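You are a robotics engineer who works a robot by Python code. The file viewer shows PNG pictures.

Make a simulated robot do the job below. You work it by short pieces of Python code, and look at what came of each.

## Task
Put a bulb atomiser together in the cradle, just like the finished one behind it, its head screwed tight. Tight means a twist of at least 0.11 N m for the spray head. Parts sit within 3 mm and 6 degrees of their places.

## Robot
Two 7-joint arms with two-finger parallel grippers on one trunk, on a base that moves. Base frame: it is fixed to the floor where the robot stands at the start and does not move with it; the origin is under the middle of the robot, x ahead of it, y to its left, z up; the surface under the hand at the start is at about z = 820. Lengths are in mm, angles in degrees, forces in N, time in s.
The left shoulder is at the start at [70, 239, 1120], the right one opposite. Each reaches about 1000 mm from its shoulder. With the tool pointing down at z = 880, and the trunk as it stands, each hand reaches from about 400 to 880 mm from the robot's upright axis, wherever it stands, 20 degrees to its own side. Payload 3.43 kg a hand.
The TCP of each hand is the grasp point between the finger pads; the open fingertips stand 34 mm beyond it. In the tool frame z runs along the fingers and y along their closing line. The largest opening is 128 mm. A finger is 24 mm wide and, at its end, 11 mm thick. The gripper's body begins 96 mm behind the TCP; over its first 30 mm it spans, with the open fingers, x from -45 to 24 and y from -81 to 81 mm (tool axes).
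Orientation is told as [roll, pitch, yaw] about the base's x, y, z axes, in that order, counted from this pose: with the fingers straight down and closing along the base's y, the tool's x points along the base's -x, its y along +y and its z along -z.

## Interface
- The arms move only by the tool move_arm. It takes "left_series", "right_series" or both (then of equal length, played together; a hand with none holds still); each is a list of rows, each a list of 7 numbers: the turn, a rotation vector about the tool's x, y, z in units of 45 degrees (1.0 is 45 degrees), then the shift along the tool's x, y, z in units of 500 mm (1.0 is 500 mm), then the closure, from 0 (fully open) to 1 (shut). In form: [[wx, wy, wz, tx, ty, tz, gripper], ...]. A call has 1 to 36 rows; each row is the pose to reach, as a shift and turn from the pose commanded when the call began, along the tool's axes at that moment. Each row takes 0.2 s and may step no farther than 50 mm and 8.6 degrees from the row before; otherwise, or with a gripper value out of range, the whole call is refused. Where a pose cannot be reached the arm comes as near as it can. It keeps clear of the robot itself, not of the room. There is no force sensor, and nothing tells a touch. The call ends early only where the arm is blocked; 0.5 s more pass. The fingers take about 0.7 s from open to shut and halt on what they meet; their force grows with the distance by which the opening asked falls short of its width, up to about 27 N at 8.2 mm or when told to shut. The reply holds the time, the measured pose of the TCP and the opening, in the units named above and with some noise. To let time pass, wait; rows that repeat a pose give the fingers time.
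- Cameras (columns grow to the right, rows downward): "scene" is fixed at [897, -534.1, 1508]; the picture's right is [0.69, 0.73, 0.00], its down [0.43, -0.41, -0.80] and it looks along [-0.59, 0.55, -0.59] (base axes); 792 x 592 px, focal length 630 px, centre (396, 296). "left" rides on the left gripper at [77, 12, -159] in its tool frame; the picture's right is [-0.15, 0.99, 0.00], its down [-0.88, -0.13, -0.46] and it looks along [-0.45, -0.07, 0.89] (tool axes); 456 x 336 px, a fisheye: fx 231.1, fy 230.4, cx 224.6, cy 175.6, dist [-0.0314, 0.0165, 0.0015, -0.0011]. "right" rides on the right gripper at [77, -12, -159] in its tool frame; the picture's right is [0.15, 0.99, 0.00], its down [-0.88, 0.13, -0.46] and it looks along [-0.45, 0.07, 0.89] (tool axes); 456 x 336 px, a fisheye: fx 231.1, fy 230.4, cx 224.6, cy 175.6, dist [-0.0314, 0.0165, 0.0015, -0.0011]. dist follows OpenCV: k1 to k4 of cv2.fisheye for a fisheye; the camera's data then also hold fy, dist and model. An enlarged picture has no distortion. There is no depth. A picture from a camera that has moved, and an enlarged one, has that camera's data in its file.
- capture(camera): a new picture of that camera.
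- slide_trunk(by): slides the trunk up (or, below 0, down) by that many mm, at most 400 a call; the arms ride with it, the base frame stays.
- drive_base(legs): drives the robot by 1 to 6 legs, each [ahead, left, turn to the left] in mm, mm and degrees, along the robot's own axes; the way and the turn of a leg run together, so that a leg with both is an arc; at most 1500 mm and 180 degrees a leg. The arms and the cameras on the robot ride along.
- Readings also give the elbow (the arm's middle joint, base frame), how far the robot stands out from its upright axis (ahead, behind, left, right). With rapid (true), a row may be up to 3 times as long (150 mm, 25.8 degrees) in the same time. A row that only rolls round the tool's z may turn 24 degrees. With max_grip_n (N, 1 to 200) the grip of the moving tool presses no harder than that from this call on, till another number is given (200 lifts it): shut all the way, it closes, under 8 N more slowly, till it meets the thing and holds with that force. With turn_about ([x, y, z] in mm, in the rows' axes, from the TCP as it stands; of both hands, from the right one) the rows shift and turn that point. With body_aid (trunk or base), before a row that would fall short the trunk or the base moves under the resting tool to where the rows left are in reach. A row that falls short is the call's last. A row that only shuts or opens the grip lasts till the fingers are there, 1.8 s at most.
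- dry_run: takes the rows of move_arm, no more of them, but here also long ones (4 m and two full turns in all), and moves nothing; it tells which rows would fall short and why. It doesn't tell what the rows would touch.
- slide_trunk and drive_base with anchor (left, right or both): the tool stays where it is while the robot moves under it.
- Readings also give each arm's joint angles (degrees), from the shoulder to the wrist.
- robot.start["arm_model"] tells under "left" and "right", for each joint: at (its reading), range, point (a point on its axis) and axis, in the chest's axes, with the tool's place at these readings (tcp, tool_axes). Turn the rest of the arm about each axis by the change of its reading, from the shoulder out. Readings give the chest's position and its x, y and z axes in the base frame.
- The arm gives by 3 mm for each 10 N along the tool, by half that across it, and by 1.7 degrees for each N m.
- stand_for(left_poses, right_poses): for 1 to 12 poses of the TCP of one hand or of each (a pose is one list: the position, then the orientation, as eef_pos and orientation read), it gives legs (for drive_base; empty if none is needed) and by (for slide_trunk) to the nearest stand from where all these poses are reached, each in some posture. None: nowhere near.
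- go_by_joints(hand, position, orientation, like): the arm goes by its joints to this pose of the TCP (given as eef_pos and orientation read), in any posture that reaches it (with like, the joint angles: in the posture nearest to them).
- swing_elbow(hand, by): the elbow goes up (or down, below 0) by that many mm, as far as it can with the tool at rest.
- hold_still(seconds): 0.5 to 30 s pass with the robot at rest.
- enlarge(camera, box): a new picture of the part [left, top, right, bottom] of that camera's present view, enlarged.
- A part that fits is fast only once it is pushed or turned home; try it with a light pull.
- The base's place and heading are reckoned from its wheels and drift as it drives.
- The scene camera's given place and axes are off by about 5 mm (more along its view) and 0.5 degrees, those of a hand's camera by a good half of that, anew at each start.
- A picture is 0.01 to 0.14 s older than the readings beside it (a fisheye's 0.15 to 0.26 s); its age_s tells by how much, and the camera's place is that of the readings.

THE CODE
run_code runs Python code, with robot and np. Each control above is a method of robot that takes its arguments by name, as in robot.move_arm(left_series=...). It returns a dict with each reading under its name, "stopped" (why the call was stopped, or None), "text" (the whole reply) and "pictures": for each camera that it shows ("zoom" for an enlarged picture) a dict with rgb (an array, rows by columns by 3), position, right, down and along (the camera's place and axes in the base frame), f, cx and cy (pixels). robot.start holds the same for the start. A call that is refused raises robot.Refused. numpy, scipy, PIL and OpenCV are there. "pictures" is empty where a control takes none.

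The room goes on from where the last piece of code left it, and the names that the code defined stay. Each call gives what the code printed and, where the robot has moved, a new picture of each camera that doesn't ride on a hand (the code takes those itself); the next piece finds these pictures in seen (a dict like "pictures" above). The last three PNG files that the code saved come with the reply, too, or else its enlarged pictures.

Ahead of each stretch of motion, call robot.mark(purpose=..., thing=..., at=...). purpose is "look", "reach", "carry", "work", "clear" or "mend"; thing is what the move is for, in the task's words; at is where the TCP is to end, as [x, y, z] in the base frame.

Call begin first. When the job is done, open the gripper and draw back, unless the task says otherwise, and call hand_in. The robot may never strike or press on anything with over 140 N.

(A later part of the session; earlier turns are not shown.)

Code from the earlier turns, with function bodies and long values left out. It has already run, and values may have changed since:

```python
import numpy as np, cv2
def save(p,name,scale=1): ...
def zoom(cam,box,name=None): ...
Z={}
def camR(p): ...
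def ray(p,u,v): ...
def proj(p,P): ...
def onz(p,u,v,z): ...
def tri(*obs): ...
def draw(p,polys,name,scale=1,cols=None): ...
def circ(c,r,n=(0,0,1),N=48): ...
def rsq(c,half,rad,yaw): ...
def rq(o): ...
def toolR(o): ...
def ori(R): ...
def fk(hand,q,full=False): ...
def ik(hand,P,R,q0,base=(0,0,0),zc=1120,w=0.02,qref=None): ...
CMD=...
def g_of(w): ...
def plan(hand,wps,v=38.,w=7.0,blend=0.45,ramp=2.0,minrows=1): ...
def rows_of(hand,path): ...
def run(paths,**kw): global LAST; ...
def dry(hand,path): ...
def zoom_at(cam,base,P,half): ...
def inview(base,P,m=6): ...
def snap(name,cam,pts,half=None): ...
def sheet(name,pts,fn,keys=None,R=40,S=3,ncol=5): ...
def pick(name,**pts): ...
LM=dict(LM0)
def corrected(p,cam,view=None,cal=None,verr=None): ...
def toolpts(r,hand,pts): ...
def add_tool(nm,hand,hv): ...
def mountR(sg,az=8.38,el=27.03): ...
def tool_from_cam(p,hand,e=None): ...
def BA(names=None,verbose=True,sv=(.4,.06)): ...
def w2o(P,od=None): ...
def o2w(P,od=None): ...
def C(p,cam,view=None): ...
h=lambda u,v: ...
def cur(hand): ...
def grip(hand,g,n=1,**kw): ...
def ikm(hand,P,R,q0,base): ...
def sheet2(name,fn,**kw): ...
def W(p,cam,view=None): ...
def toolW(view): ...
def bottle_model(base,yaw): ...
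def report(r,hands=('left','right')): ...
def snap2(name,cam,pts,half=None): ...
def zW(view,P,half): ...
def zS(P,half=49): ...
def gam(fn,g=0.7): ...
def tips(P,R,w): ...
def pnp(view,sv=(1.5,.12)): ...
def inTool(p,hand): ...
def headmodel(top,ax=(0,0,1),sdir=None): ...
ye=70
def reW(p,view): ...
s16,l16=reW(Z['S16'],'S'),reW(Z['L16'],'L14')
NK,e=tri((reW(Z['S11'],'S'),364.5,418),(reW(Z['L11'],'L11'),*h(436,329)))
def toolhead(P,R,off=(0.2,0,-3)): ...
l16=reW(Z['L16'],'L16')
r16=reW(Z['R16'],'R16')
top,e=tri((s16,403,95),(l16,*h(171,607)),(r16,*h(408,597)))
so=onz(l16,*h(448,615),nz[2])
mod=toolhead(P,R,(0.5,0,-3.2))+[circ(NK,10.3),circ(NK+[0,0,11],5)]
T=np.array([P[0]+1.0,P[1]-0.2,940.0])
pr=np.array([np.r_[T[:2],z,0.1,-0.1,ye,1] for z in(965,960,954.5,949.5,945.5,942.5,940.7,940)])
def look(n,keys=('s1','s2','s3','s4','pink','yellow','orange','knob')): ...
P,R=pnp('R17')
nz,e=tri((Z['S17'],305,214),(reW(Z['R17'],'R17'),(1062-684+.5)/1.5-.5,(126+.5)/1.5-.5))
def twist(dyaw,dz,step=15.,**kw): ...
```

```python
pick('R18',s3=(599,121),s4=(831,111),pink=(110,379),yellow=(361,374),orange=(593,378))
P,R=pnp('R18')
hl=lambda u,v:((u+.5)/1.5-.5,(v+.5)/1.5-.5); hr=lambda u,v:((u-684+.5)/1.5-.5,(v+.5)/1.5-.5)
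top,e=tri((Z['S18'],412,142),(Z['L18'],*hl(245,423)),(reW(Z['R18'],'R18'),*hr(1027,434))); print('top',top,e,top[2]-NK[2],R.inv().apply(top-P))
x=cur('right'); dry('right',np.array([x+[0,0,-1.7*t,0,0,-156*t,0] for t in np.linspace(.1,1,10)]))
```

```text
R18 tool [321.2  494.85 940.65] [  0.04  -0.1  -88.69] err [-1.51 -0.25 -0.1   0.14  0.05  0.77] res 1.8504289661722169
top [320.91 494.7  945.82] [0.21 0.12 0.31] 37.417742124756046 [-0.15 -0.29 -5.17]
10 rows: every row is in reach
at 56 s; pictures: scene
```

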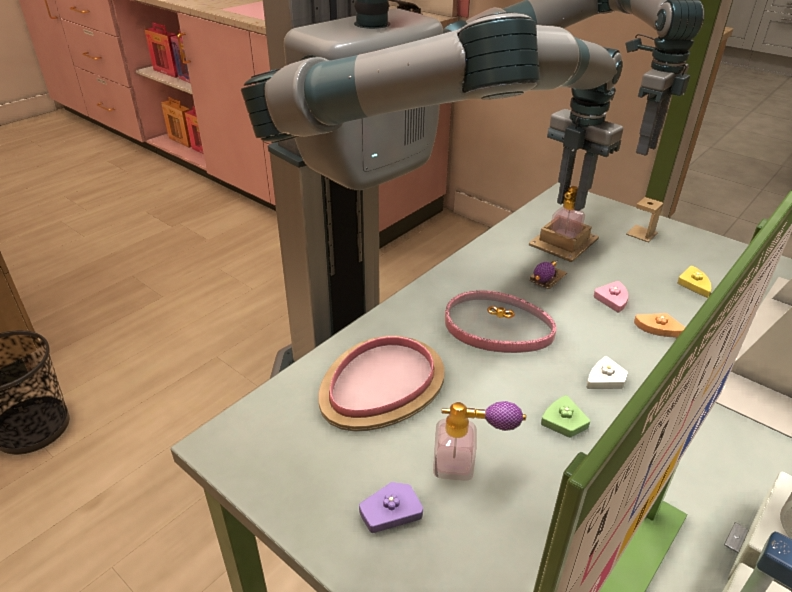

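```python
r=twist(-156,-1.0,15)
look(19)
```

```text
t 59.1 stopped None
  right [321.49 494.03 939.5 ] [  0.1   -0.1  114.31] w 28.7 q [130.2, -17.3, -120.2, 96.5, -45.8, 51.7, 152.2] | off [ 0.56 -0.93  2.3 ] [0.   0.   0.31]
R19 cam-derived tool [319.89 494.91 938.96] [  0.03  -0.19 114.4 ] off [-1.05 -0.05  1.76]
at 59 s; pictures: scene, z3.png, z1.png, z2.png
```

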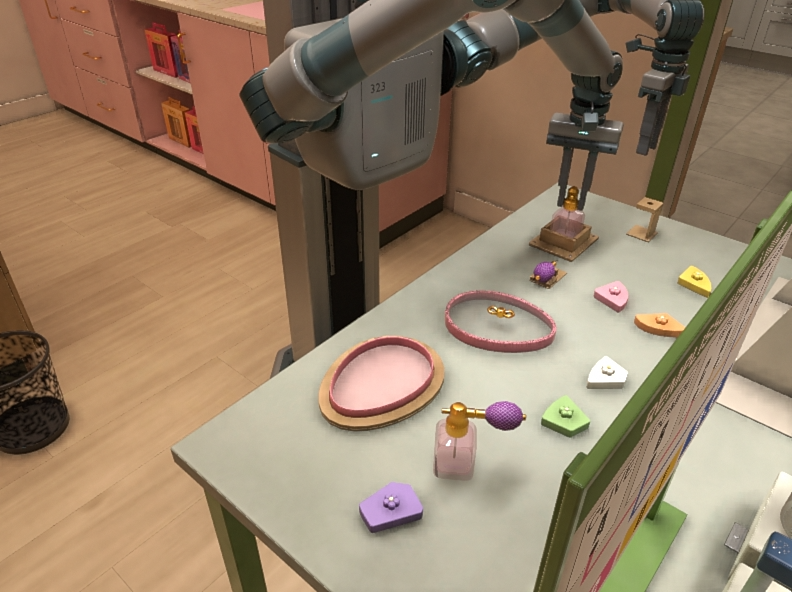

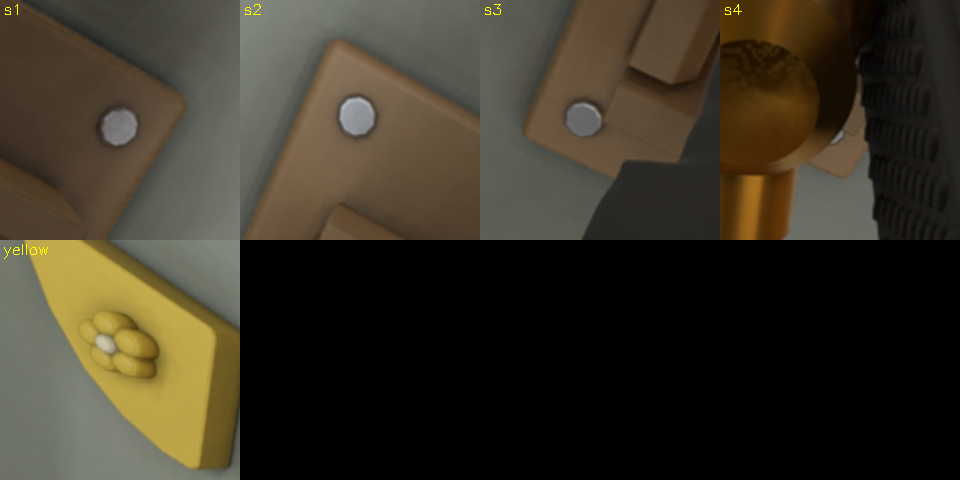

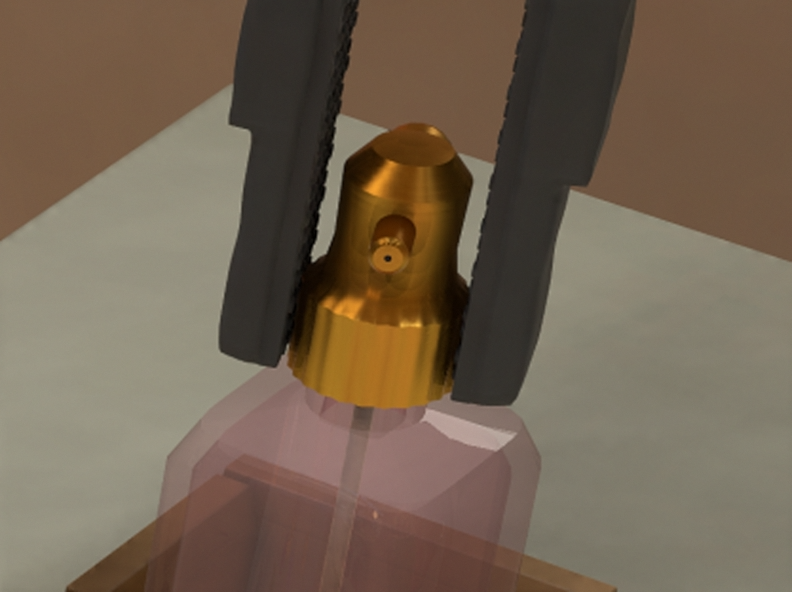

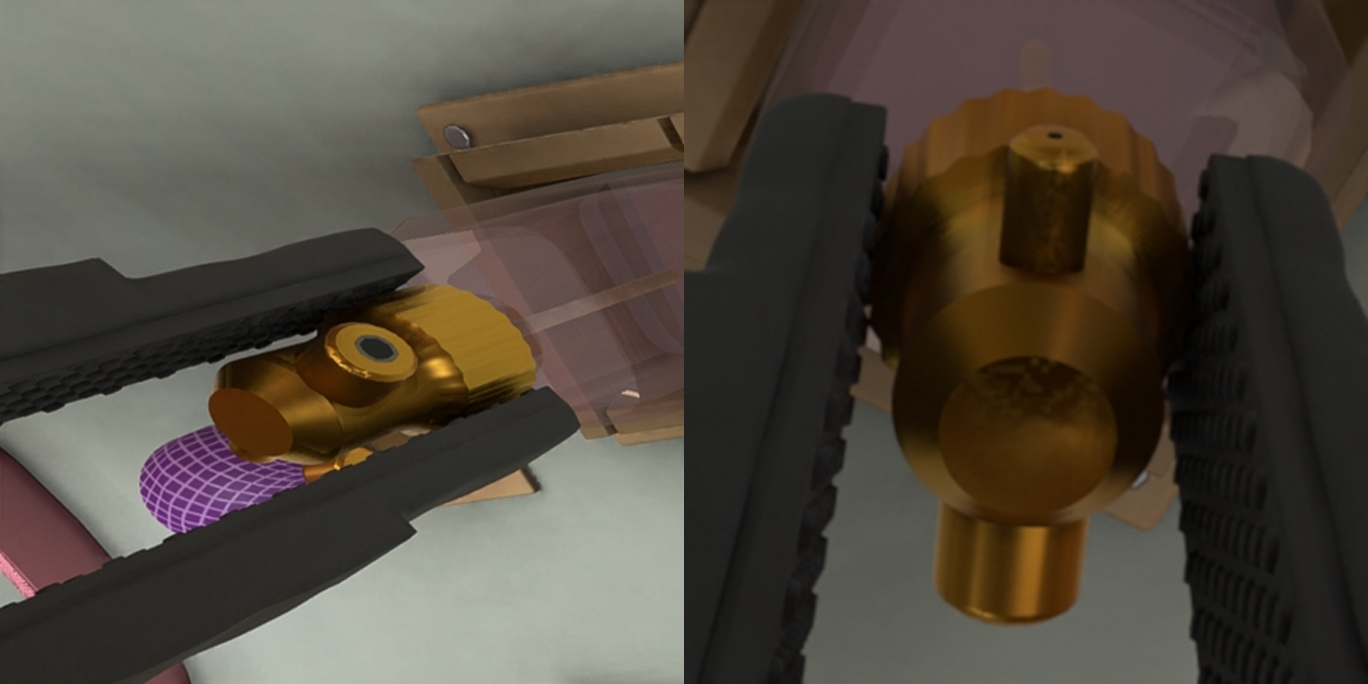

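```python
def headtop(n,s,l_):
    t,e=tri((Z['S%d'%n],*s),(Z['L%d'%n],*hl(*l_))); print('top',t,e,'above neck',t[2]-NK[2]); return t
headtop(18,(412,142),(245,423)); top=headtop(19,(411,148),(250,422))
def backstroke(dyaw,z,w=58,step=20.):
    x=cur('right'); x[6]=g_of(w); n=int(np.ceil(abs(dyaw)/step))+1
    k=np.arange(n)+.5; vel=np.minimum(1,np.minimum(k,n-k)/1.0); u=np.cumsum(vel)/vel.sum()
    p=np.array([x]+[x+[0,0,(z-x[2])*t,0,0,dyaw*t,0] for t in u]); return p
p=backstroke(195,940.0); dry('right',p)
try: r=run({'right':p})
except robot.Refused as ex: print(ex)
look(20)
```

```text
top [320.82 494.54 945.85] [0.05 0.05] above neck 37.44743825445278
top [321.08 494.22 944.89] [0.09 0.09] above neck 36.486715517879475
12 rows: right hand would fall short: row 11, 12 (row 11: the arm would meet the robot's body; short by 0.0 mm and 153.0 degrees; another posture of the arm reaches the last pose; with body_aid the robot looks for a place from which the rows are in reach)
t 62.4 stopped None
  right [323.39 494.03 939.9 ] [  0.    -0.2  -50.99] w 57.5 q [106.6, -9.4, -97.1, 96.4, -74.9, 78.9, -25.9] | off [ 2.46 -0.93 -0.1 ] [-0.14  0.01  0.01]
R20 cam-derived tool [323.45 493.31 941.53] [  0.06  -0.38 -50.91] off [ 2.52 -1.65  1.53]
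at 62 s; pictures: scene, z3.png, z1.png, z2.png
```

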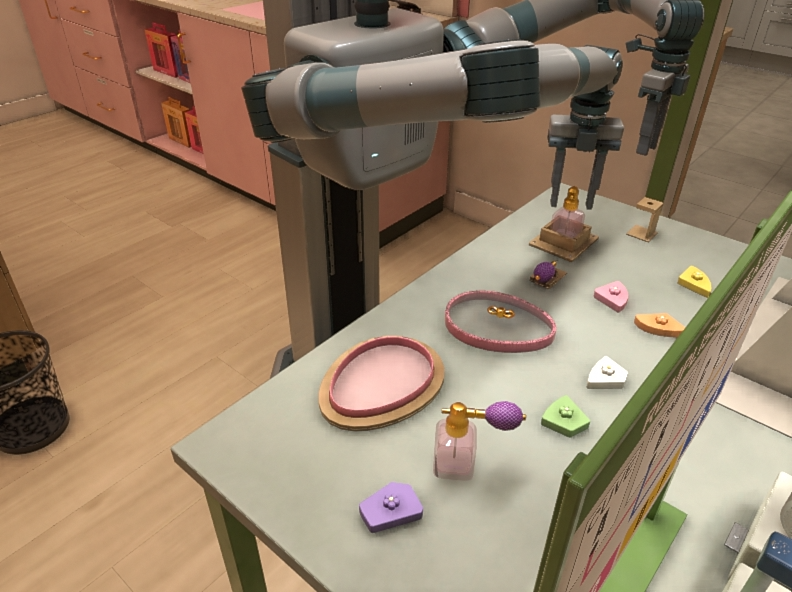

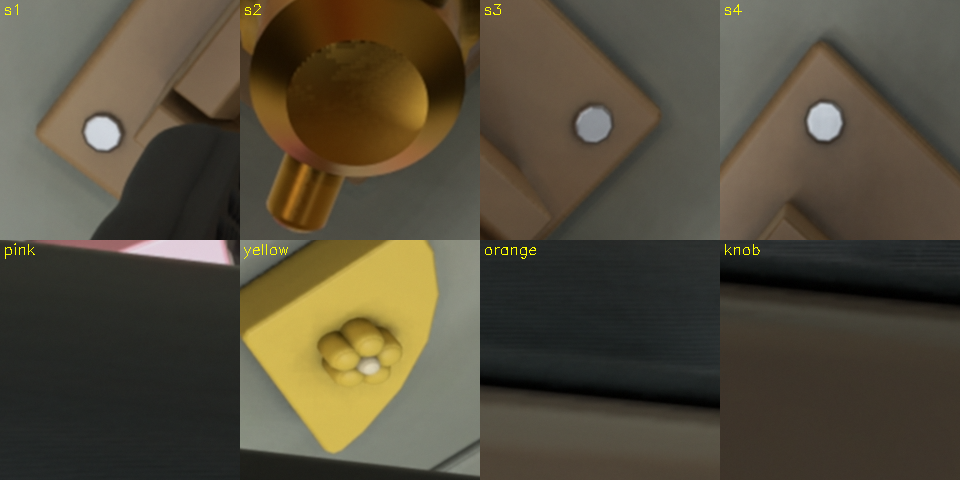

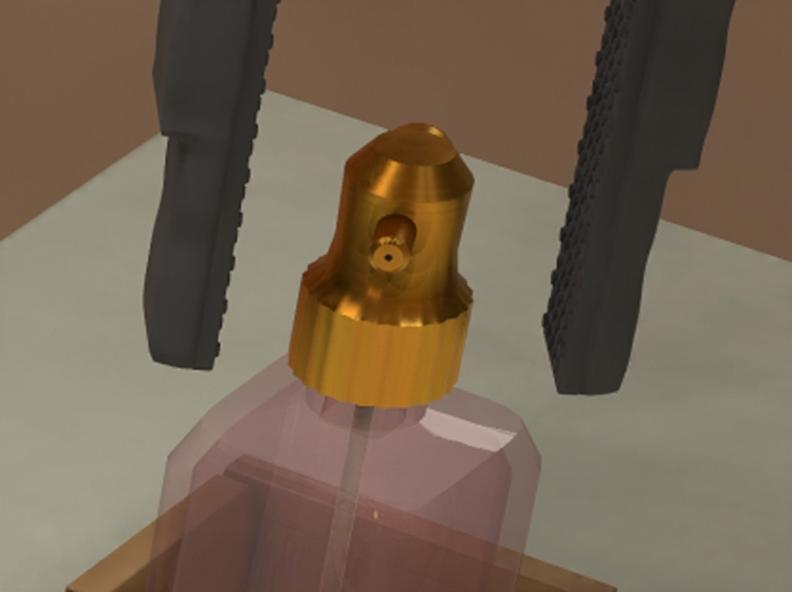

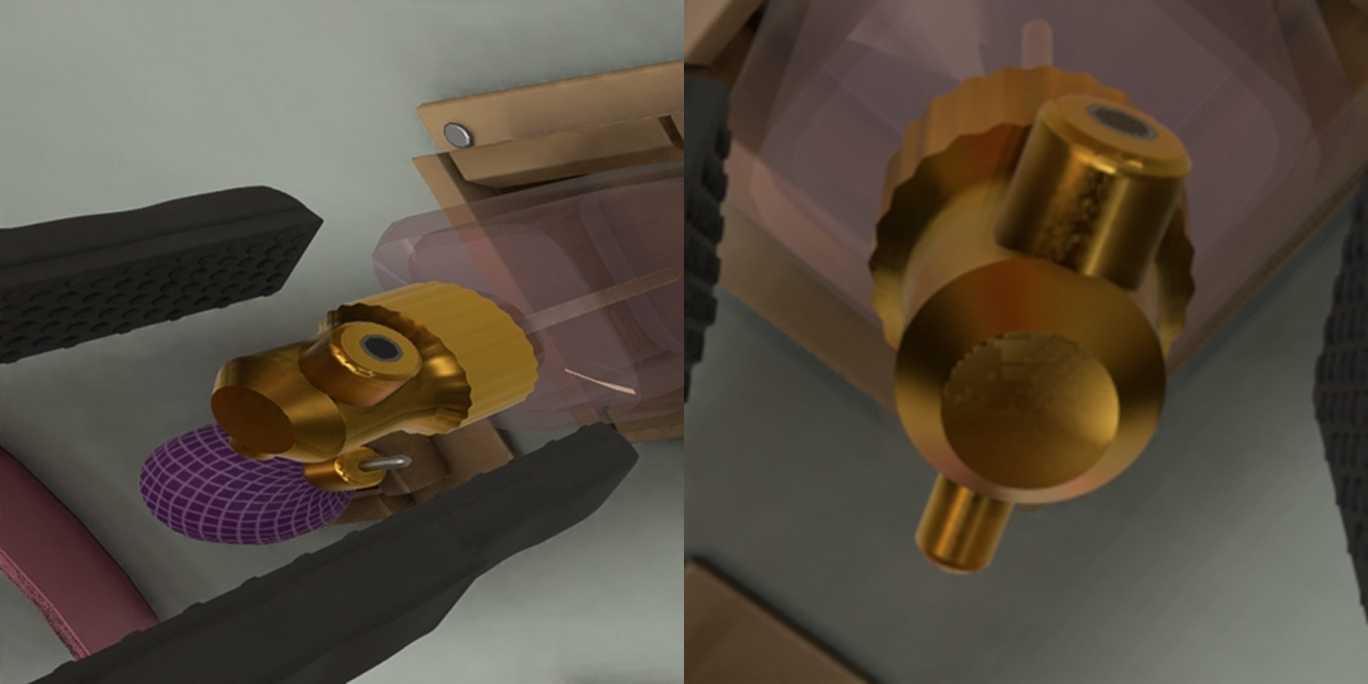

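```python
pick('R20',s1=(102,132),s3=(593,124),s4=(825,121),yellow=(369,367))
P,R=pnp('R20',sv=(1.5,.5))
top=headtop(20,(411.5,148),(253,420))
t=inTool(Z['R20'],'right'); ht=onz(t,*hr(1030,410),P[2]-top[2]); print('head in tool',ht,'by pnp',R.inv().apply(top-P))
```

```text
R20 tool [322.34 493.55 940.38] [  0.14  -0.13 -51.48] err [-0.33  0.13 -0.82  0.25  0.09 -0.57] res 0.30957392031662484
top [320.86 494.74 944.64] [0.07 0.07] above neck 36.23738007102338
head in tool [ 1.77 -0.05 -4.26] by pnp [ 1.84 -0.4  -4.26]
at 62 s; pictures: none, as the robot has not moved
```

```python
def regrip(off,F):
    x=cur('right'); x[:3]+=CMD['right'][1].apply([off[0],off[1],0]); a=x.copy(); a[6]=g_of(44); b_=x.copy(); b_[6]=g_of(36); c_=x.copy(); c_[6]=1
    return run({'right':np.array([a,b_,c_])},max_grip_n=F)
r=regrip((1.7,-0.2),14)
Z['R21a']=zoom('right',[186,130,258,202])
r=twist(-180,-1.6,15)
look(21)
```

```text
t 64.1 stopped None
  right [321.79 494.73 941.4 ] [ -0.1   -0.2  -50.89] w 28.4 q [106.6, -9.6, -97.0, 96.3, -74.8, 78.9, -25.8] | off [ 2.09 -1.43  1.4 ] [-0.2   0.09  0.11]
t 67.4 stopped None
  right [321.39 495.53 939.4 ] [  0.2    0.   129.01] w 28.2 q [127.0, -15.8, -117.1, 96.1, -50.5, 55.4, 140.9] | off [ 1.68 -0.63  1.  ] [-0.14  0.01  0.01]
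R21 cam-derived tool [320.38 494.2  938.13] [  0.36  -0.12 129.06] off [ 0.68 -1.96 -0.26]
at 67 s; pictures: scene, z3.png, z1.png, z2.png
```

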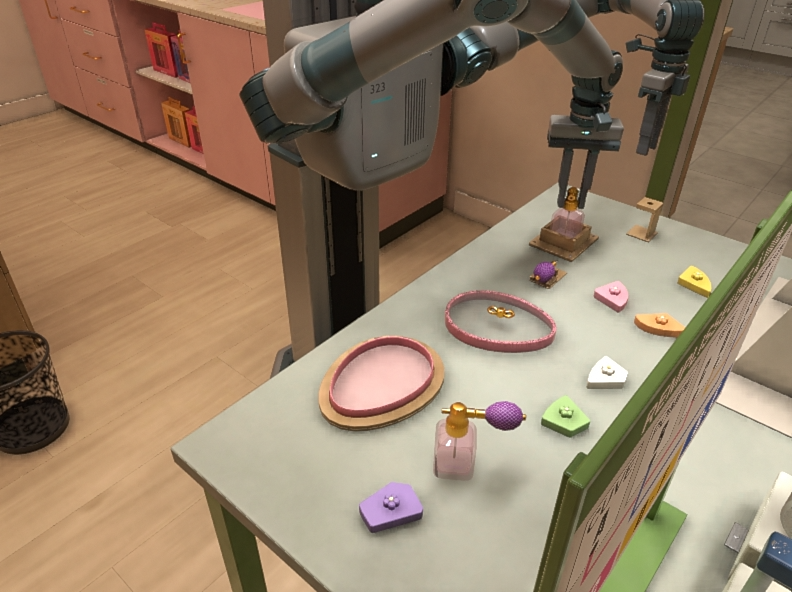

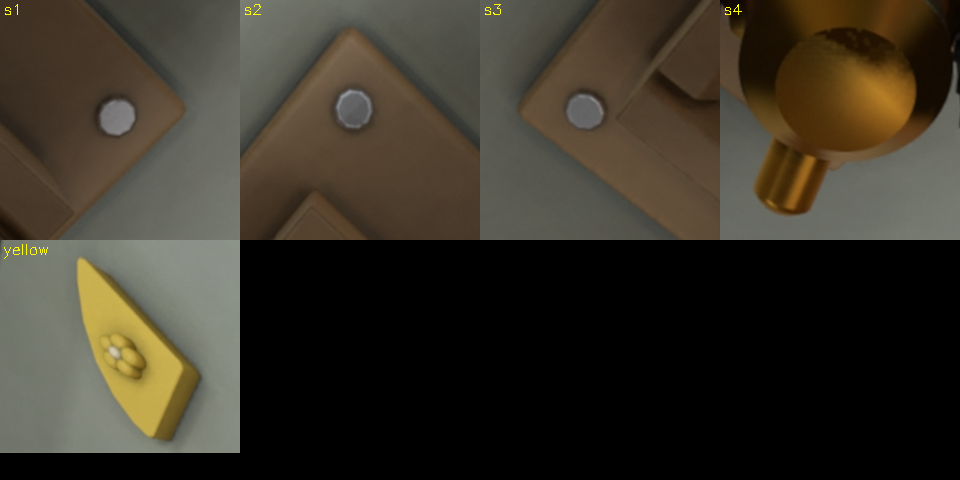

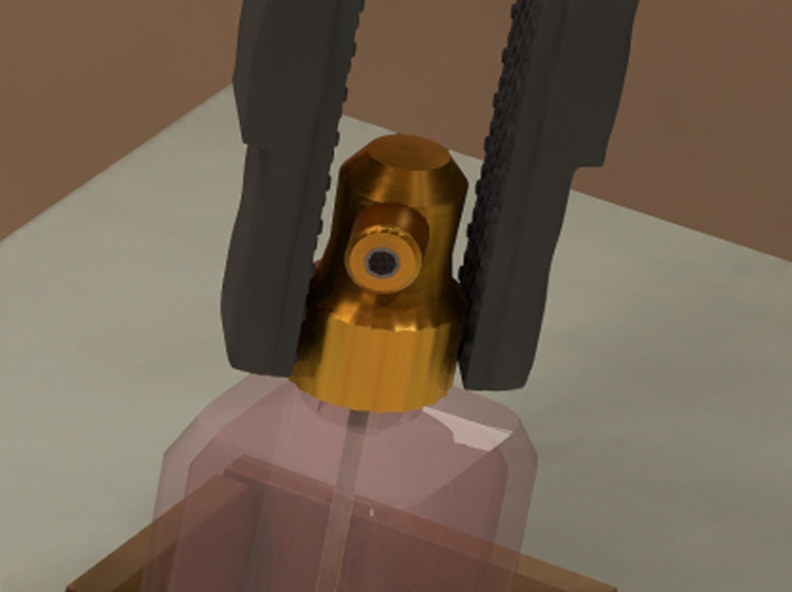

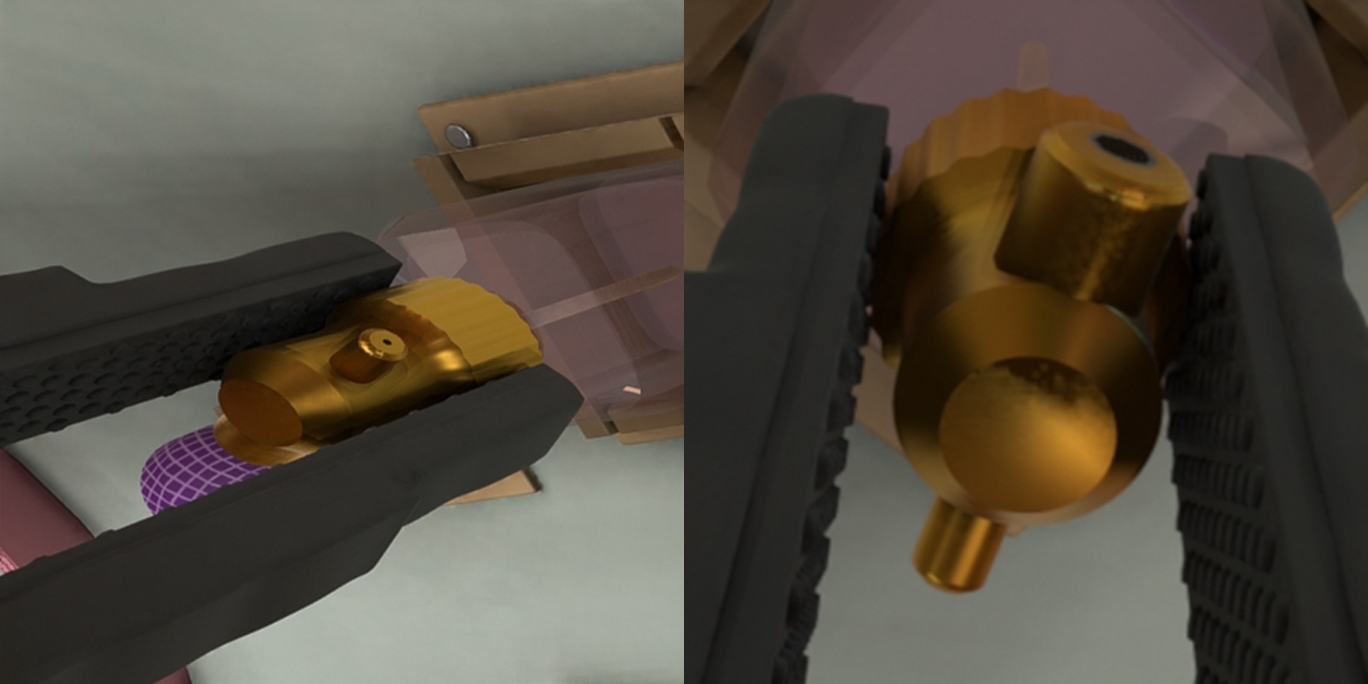

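```python
top=headtop(21,(409,153),(261,413))
def twist(dyaw,d,step=15.,**kw):
    x=cur('right'); n=int(np.ceil(abs(dyaw)/step))+1
    k=np.arange(n)+.5; vel=np.minimum(1,np.minimum(k,n-k)/1.0); u=np.cumsum(vel)/vel.sum()
    return run({'right':np.array([x+np.r_[np.array(d)*t,0,0,dyaw*t,0] for t in u])},**kw)
r=run({'right':backstroke(180,938.5)})
Z['R22a']=zoom('right',[186,130,258,202]); t=inTool(Z['R22a'],'right')
save(Z['R22a'],'z1.png',1.5); print(proj(t,[0,0,-4.3])*1.5)
```

```text
top [320.17 495.31 943.27] [0. 0.] above neck 34.862402131561566
t 70.5 stopped None
  right [321.39 495.03 938.  ] [  0.1   -0.3  -50.79] w 58.2 q [106.0, -9.5, -96.7, 96.6, -75.6, 79.3, -25.6] | off [ 1.69 -1.13 -0.5 ] [-0.16 -0.13  0.21]
[343.16 429.86]
at 70 s; pictures: scene, z1.png
```

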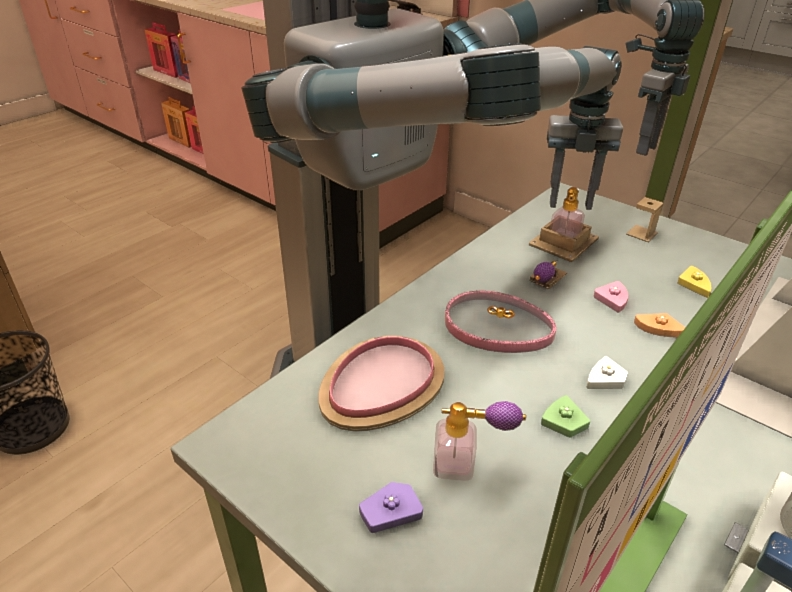

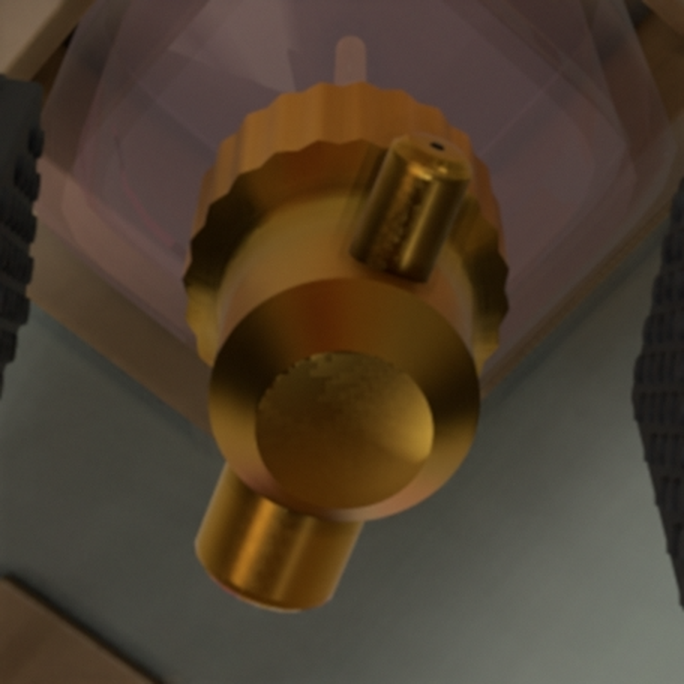

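```python
x=cur('right'); a=x.copy(); a[6]=g_of(36); c_=x.copy(); c_[6]=1
r=run({'right':np.array([a,c_])},max_grip_n=14)
r=twist(-180,[0.7,-0.5,-1.5],15)
look(22)
```

```text
t 72.0 stopped None
  right [321.59 494.93 938.  ] [ -0.3   -0.4  -50.69] w 28.3 q [105.9, -9.6, -96.7, 96.3, -75.4, 79.6, -25.9] | off [ 1.89 -1.23 -0.5 ] [-0.49  0.12  0.31]
t 75.2 stopped None
  right [321.29 494.73 938.6 ] [  0.4   -0.2  128.91] w 28.2 q [126.2, -15.4, -116.6, 96.1, -51.4, 55.9, 141.4] | off [ 0.89 -0.93  1.6 ] [-0.11  0.3  -0.08]
R22 cam-derived tool [321.12 494.94 936.48] [  0.45  -0.28 128.92] off [ 0.72 -0.72 -0.52]
at 75 s; pictures: scene, z3.png, z1.png, z2.png
```

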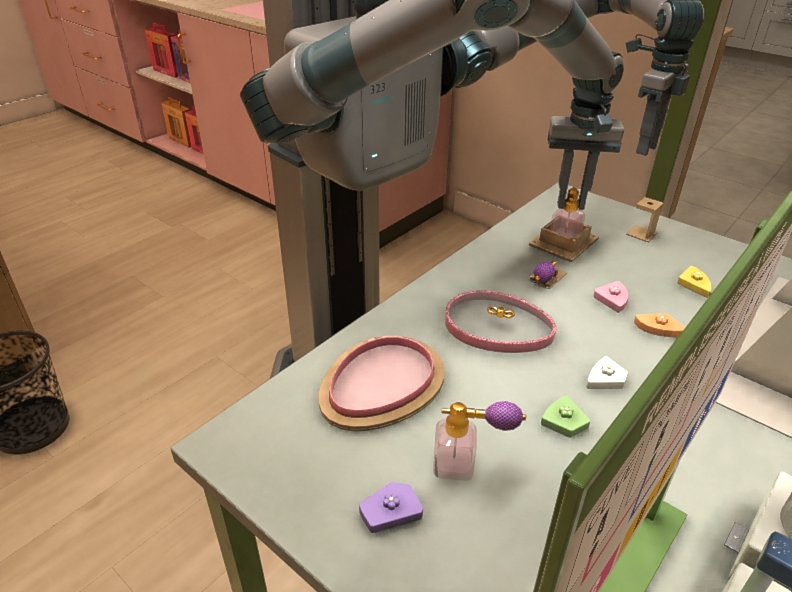

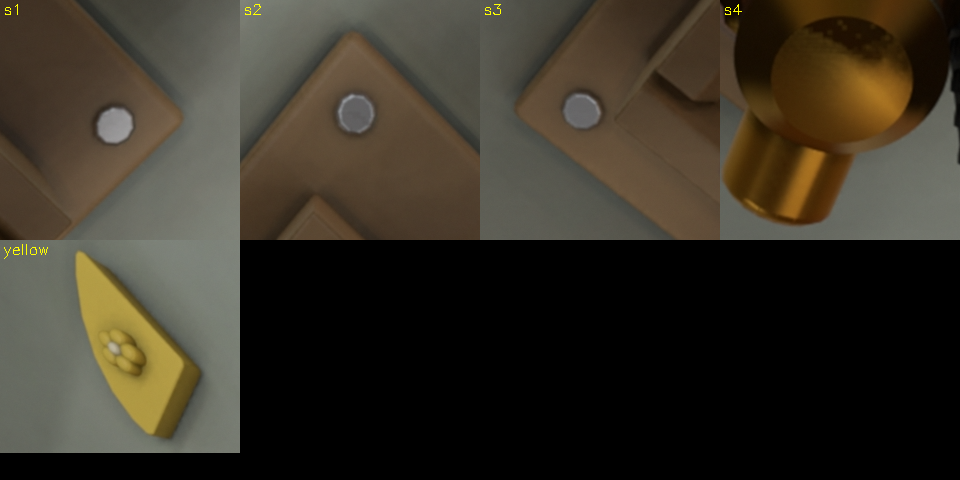

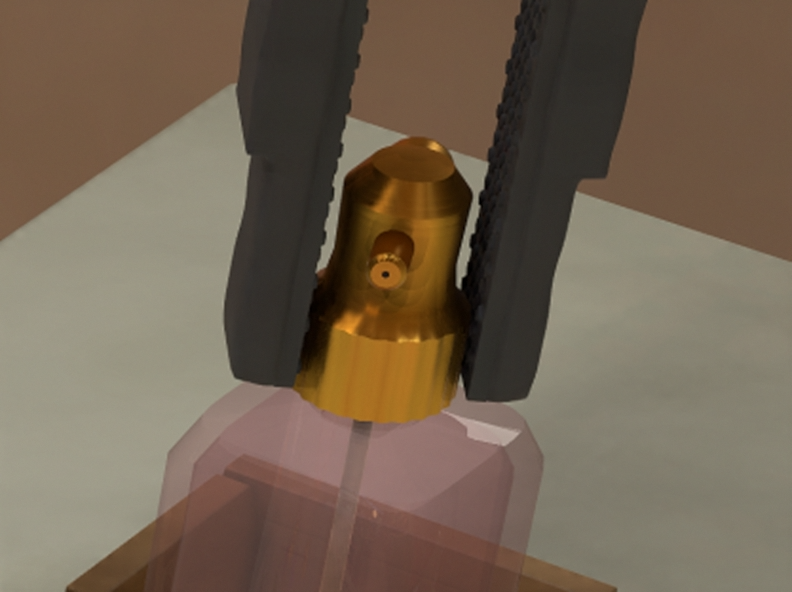

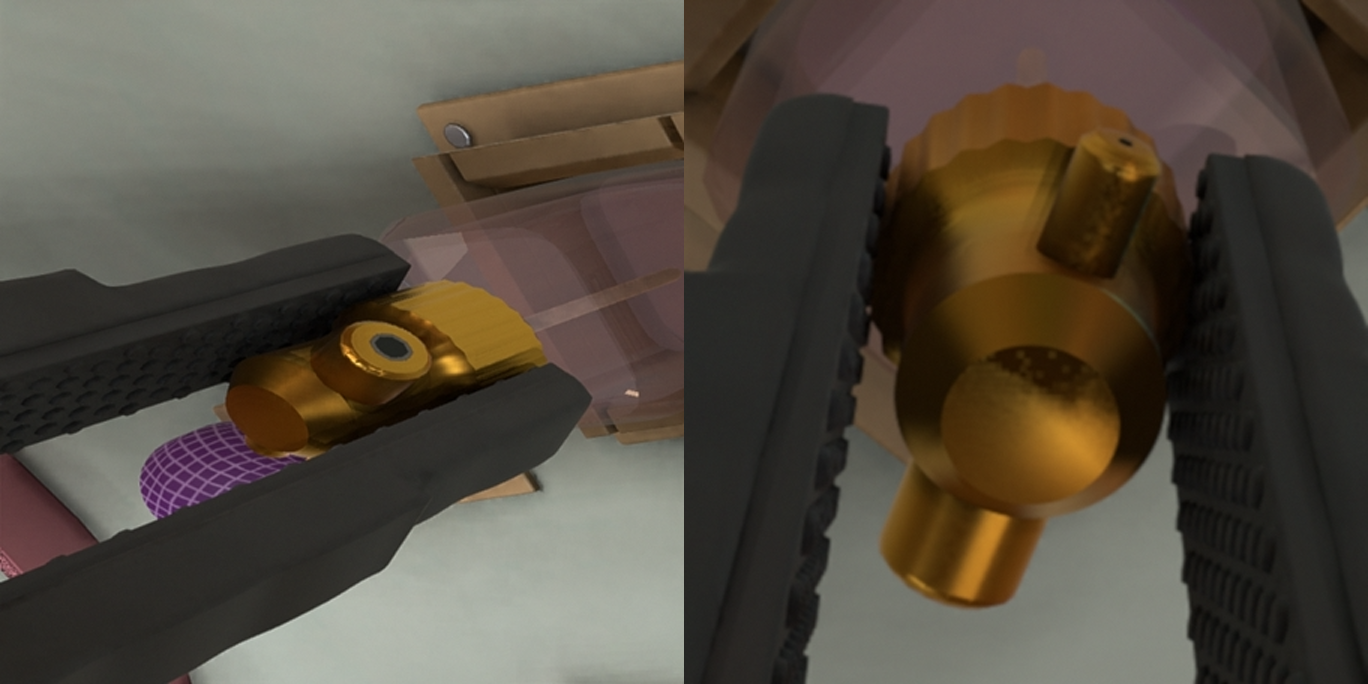

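```python
top=headtop(22,(413.5,162),(267,418))
x=cur('right'); p=backstroke(180,937.2); u=(p[:,5]-x[5])/180; p[:,0]-=0.7*u; p[:,1]+=0.5*u
r=run({'right':p})
x=cur('right'); a=x.copy(); a[6]=g_of(36); c_=x.copy(); c_[6]=1
r=run({'right':np.array([a,c_])},max_grip_n=10)
Z['R23a']=zoom('right',[186,130,258,202])
r=twist(-58,[0.2,-0.15,-0.45],12)
look(23)
save(np.hstack([cv2.resize(np.array(Z[c]['rgb']),(684,684),interpolation=cv2.INTER_CUBIC) for c in('R23a','R23')]),'z3.png')
```

```text
top [321.59 494.67 942.33] [0.11 0.11] above neck 33.92555581680028
t 78.3 stopped None
  right [319.99 496.03 937.4 ] [ -0.1   -0.4  -50.69] w 58.1 q [105.7, -9.7, -96.5, 96.4, -75.7, 79.7, -25.6] | off [ 0.28 -0.13  0.2 ] [-0.36 -0.03  0.31]
t 81.3 stopped None
  right [320.19 495.73 937.7 ] [  0.    -0.4  -50.69] w 27.8 q [105.7, -9.5, -96.5, 96.6, -75.9, 79.6, -25.4] | off [ 0.48 -0.43  0.5 ] [-0.3  -0.11  0.31]
t 83.1 stopped None
  right [320.79 495.93 937.8 ] [  -0.     -0.1  -108.89] w 27.9 q [110.6, -10.3, -101.2, 96.1, -70.7, 73.9, 30.2] | off [ 0.88 -0.08  1.05] [0.03 0.09 0.11]
R23 cam-derived tool [321.95 493.96 936.65] [  -0.1    -0.35 -108.76] off [ 2.04 -2.04 -0.1 ]
at 83 s; pictures: scene, z1.png, z2.png, z3.png
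```

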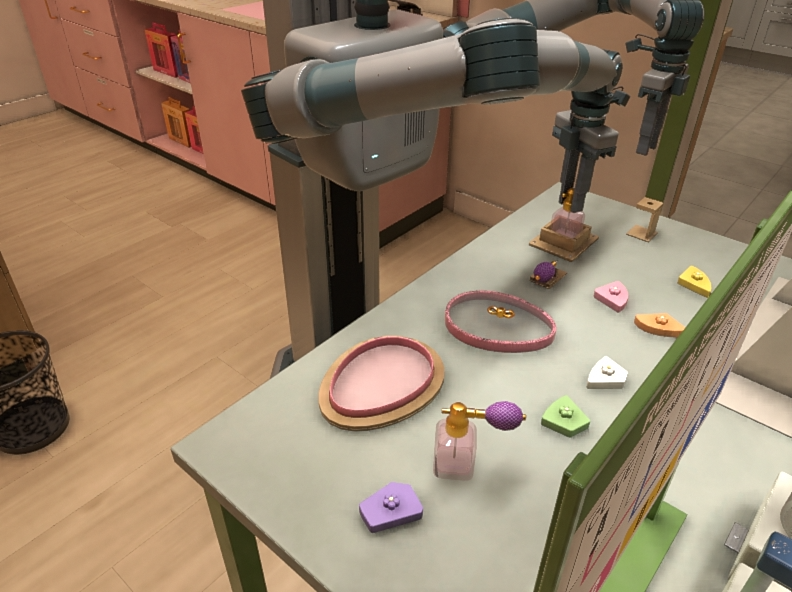

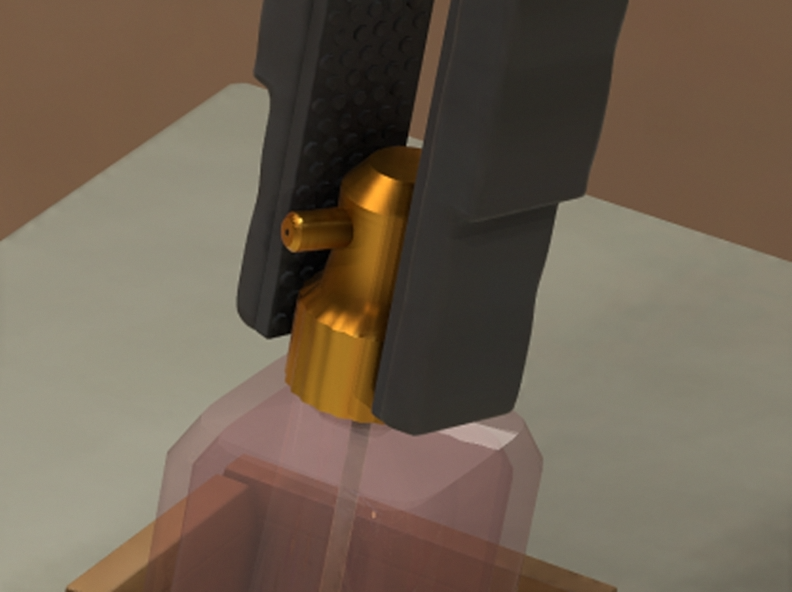

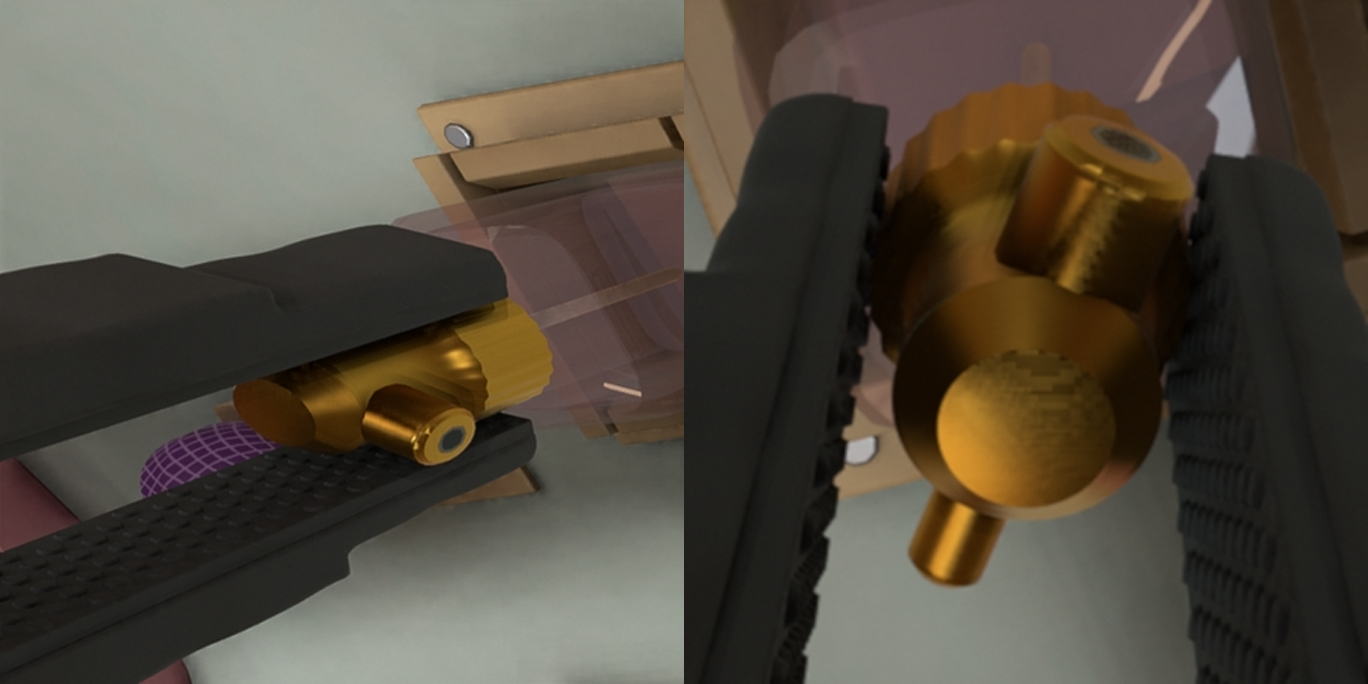

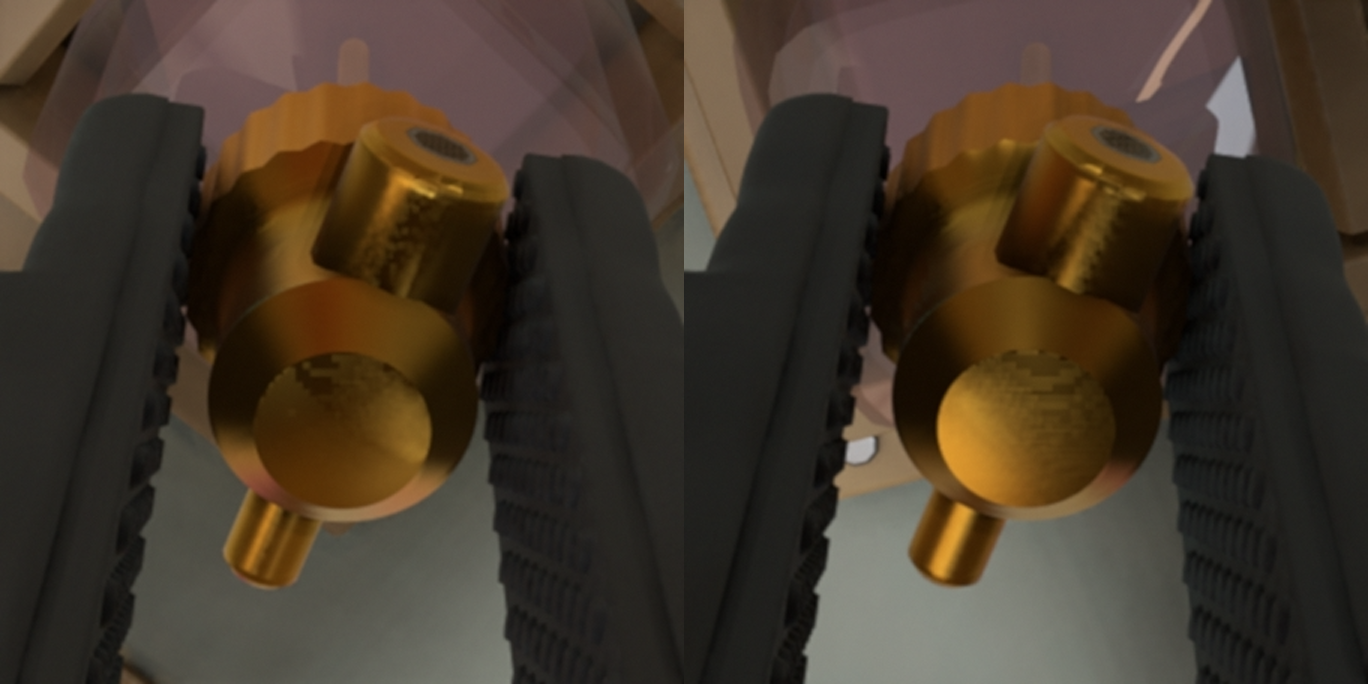

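```python
r=twist(-45,[0.15,-0.1,-0.3],12)
look(24)
def sockang(n,u,v,zt=6.2):
    t=inTool(Z[n],'right'); s=onz(t,(u+.5)/1.5-.5,(v+.5)/1.5-.5,zt); return s,np.degrees(np.arctan2(s[1],s[0]))
print(sockang('R23a',441,145),sockang('R23',1126-684,145))
```

```text
t 84.7 stopped None
  right [321.09 495.63 936.8 ] [   0.1     0.   -153.99] w 27.9 q [115.6, -11.3, -106.0, 96.4, -65.7, 67.9, 73.1] | off [ 1.03 -0.28  0.35] [ 0.04 -0.09  0.01]
R24 cam-derived tool [320.47 493.62 936.86] [   0.18   -0.17 -153.86] off [ 0.41 -2.28  0.41]
(array([20.9 ,  4.67,  6.2 ]), np.float64(12.596815575851311)) (array([20.91,  4.75,  6.2 ]), np.float64(12.794060892362943))
at 85 s; pictures: scene, z3.png, z1.png, z2.png
```

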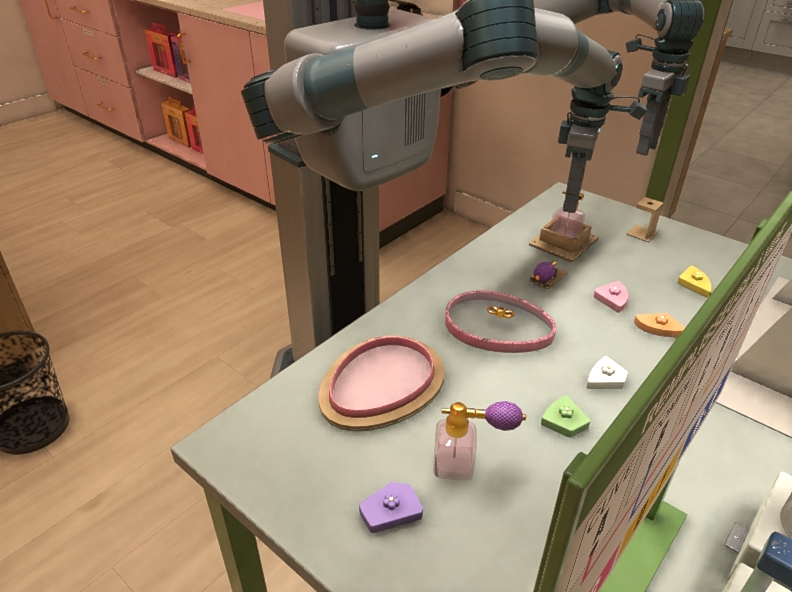

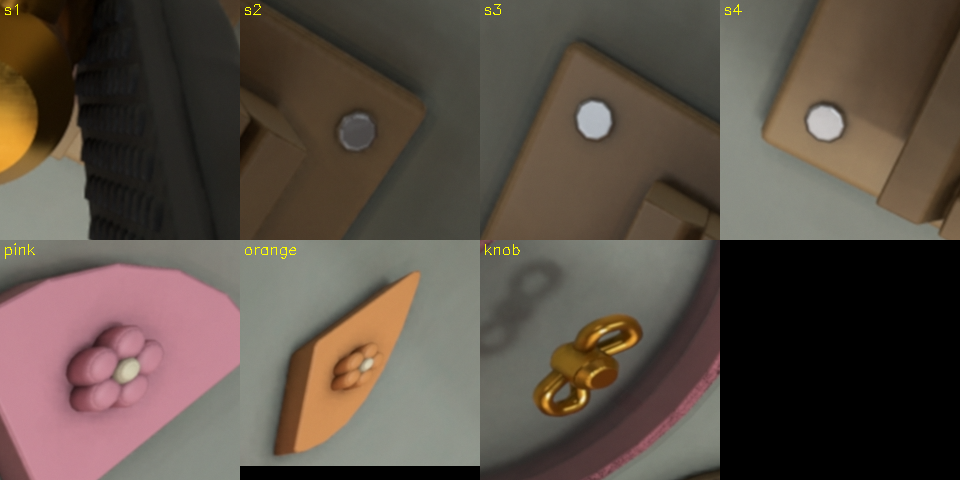

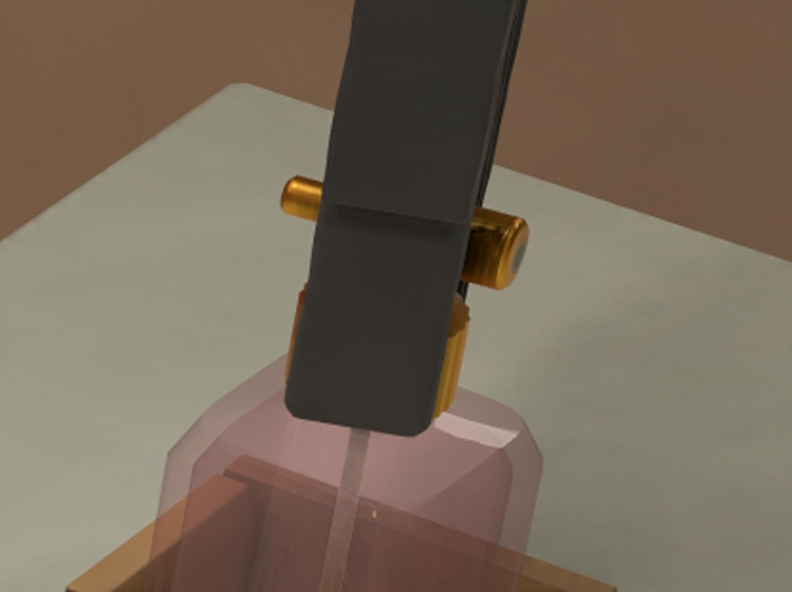

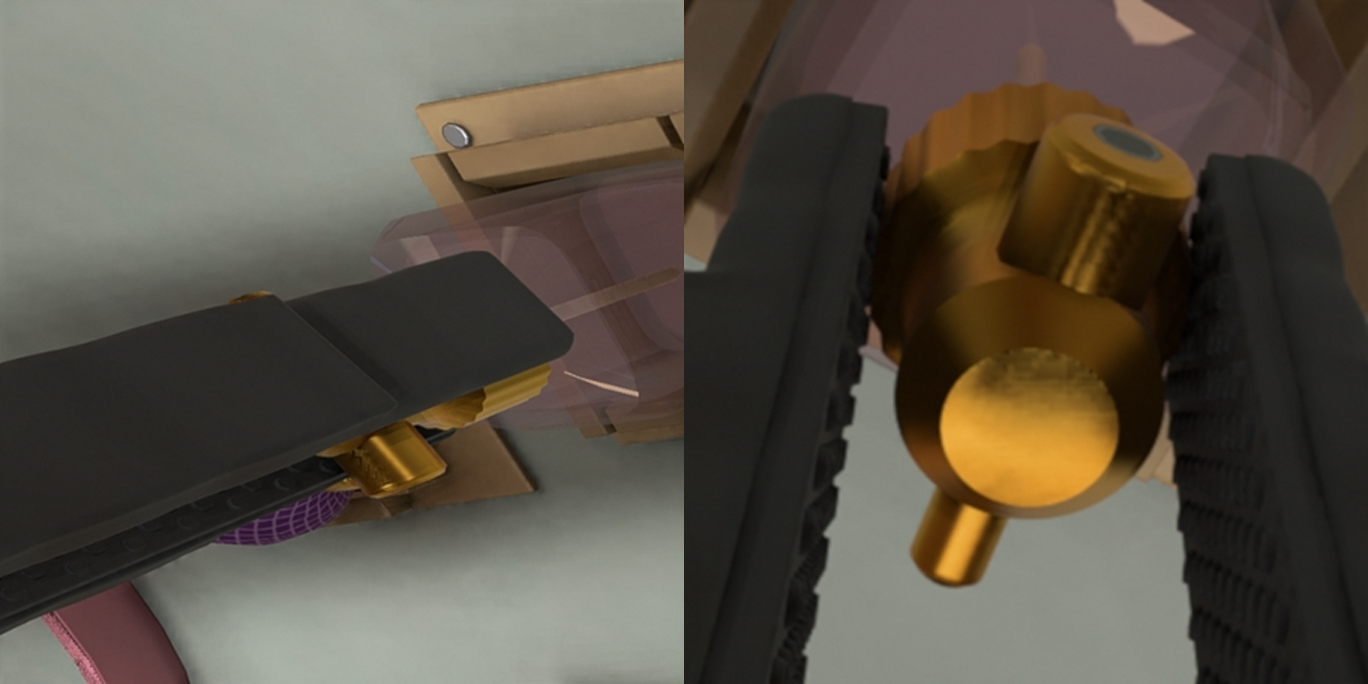

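```python
r=twist(-40,[0.15,-0.1,-0.3],12)
look(25)
```

```text
t 86.3 stopped None
  right [321.09 495.83 936.4 ] [  0.2   -0.1  165.91] w 27.9 q [120.3, -12.9, -110.7, 96.3, -60.0, 62.5, 110.0] | off [0.88 0.02 0.25] [-0.1   0.02 -0.09]
R25 cam-derived tool [321.31 494.22 936.1 ] [  0.31  -0.03 165.96] off [ 1.11 -1.58 -0.05]
at 86 s; pictures: scene, z3.png, z1.png, z2.png
```

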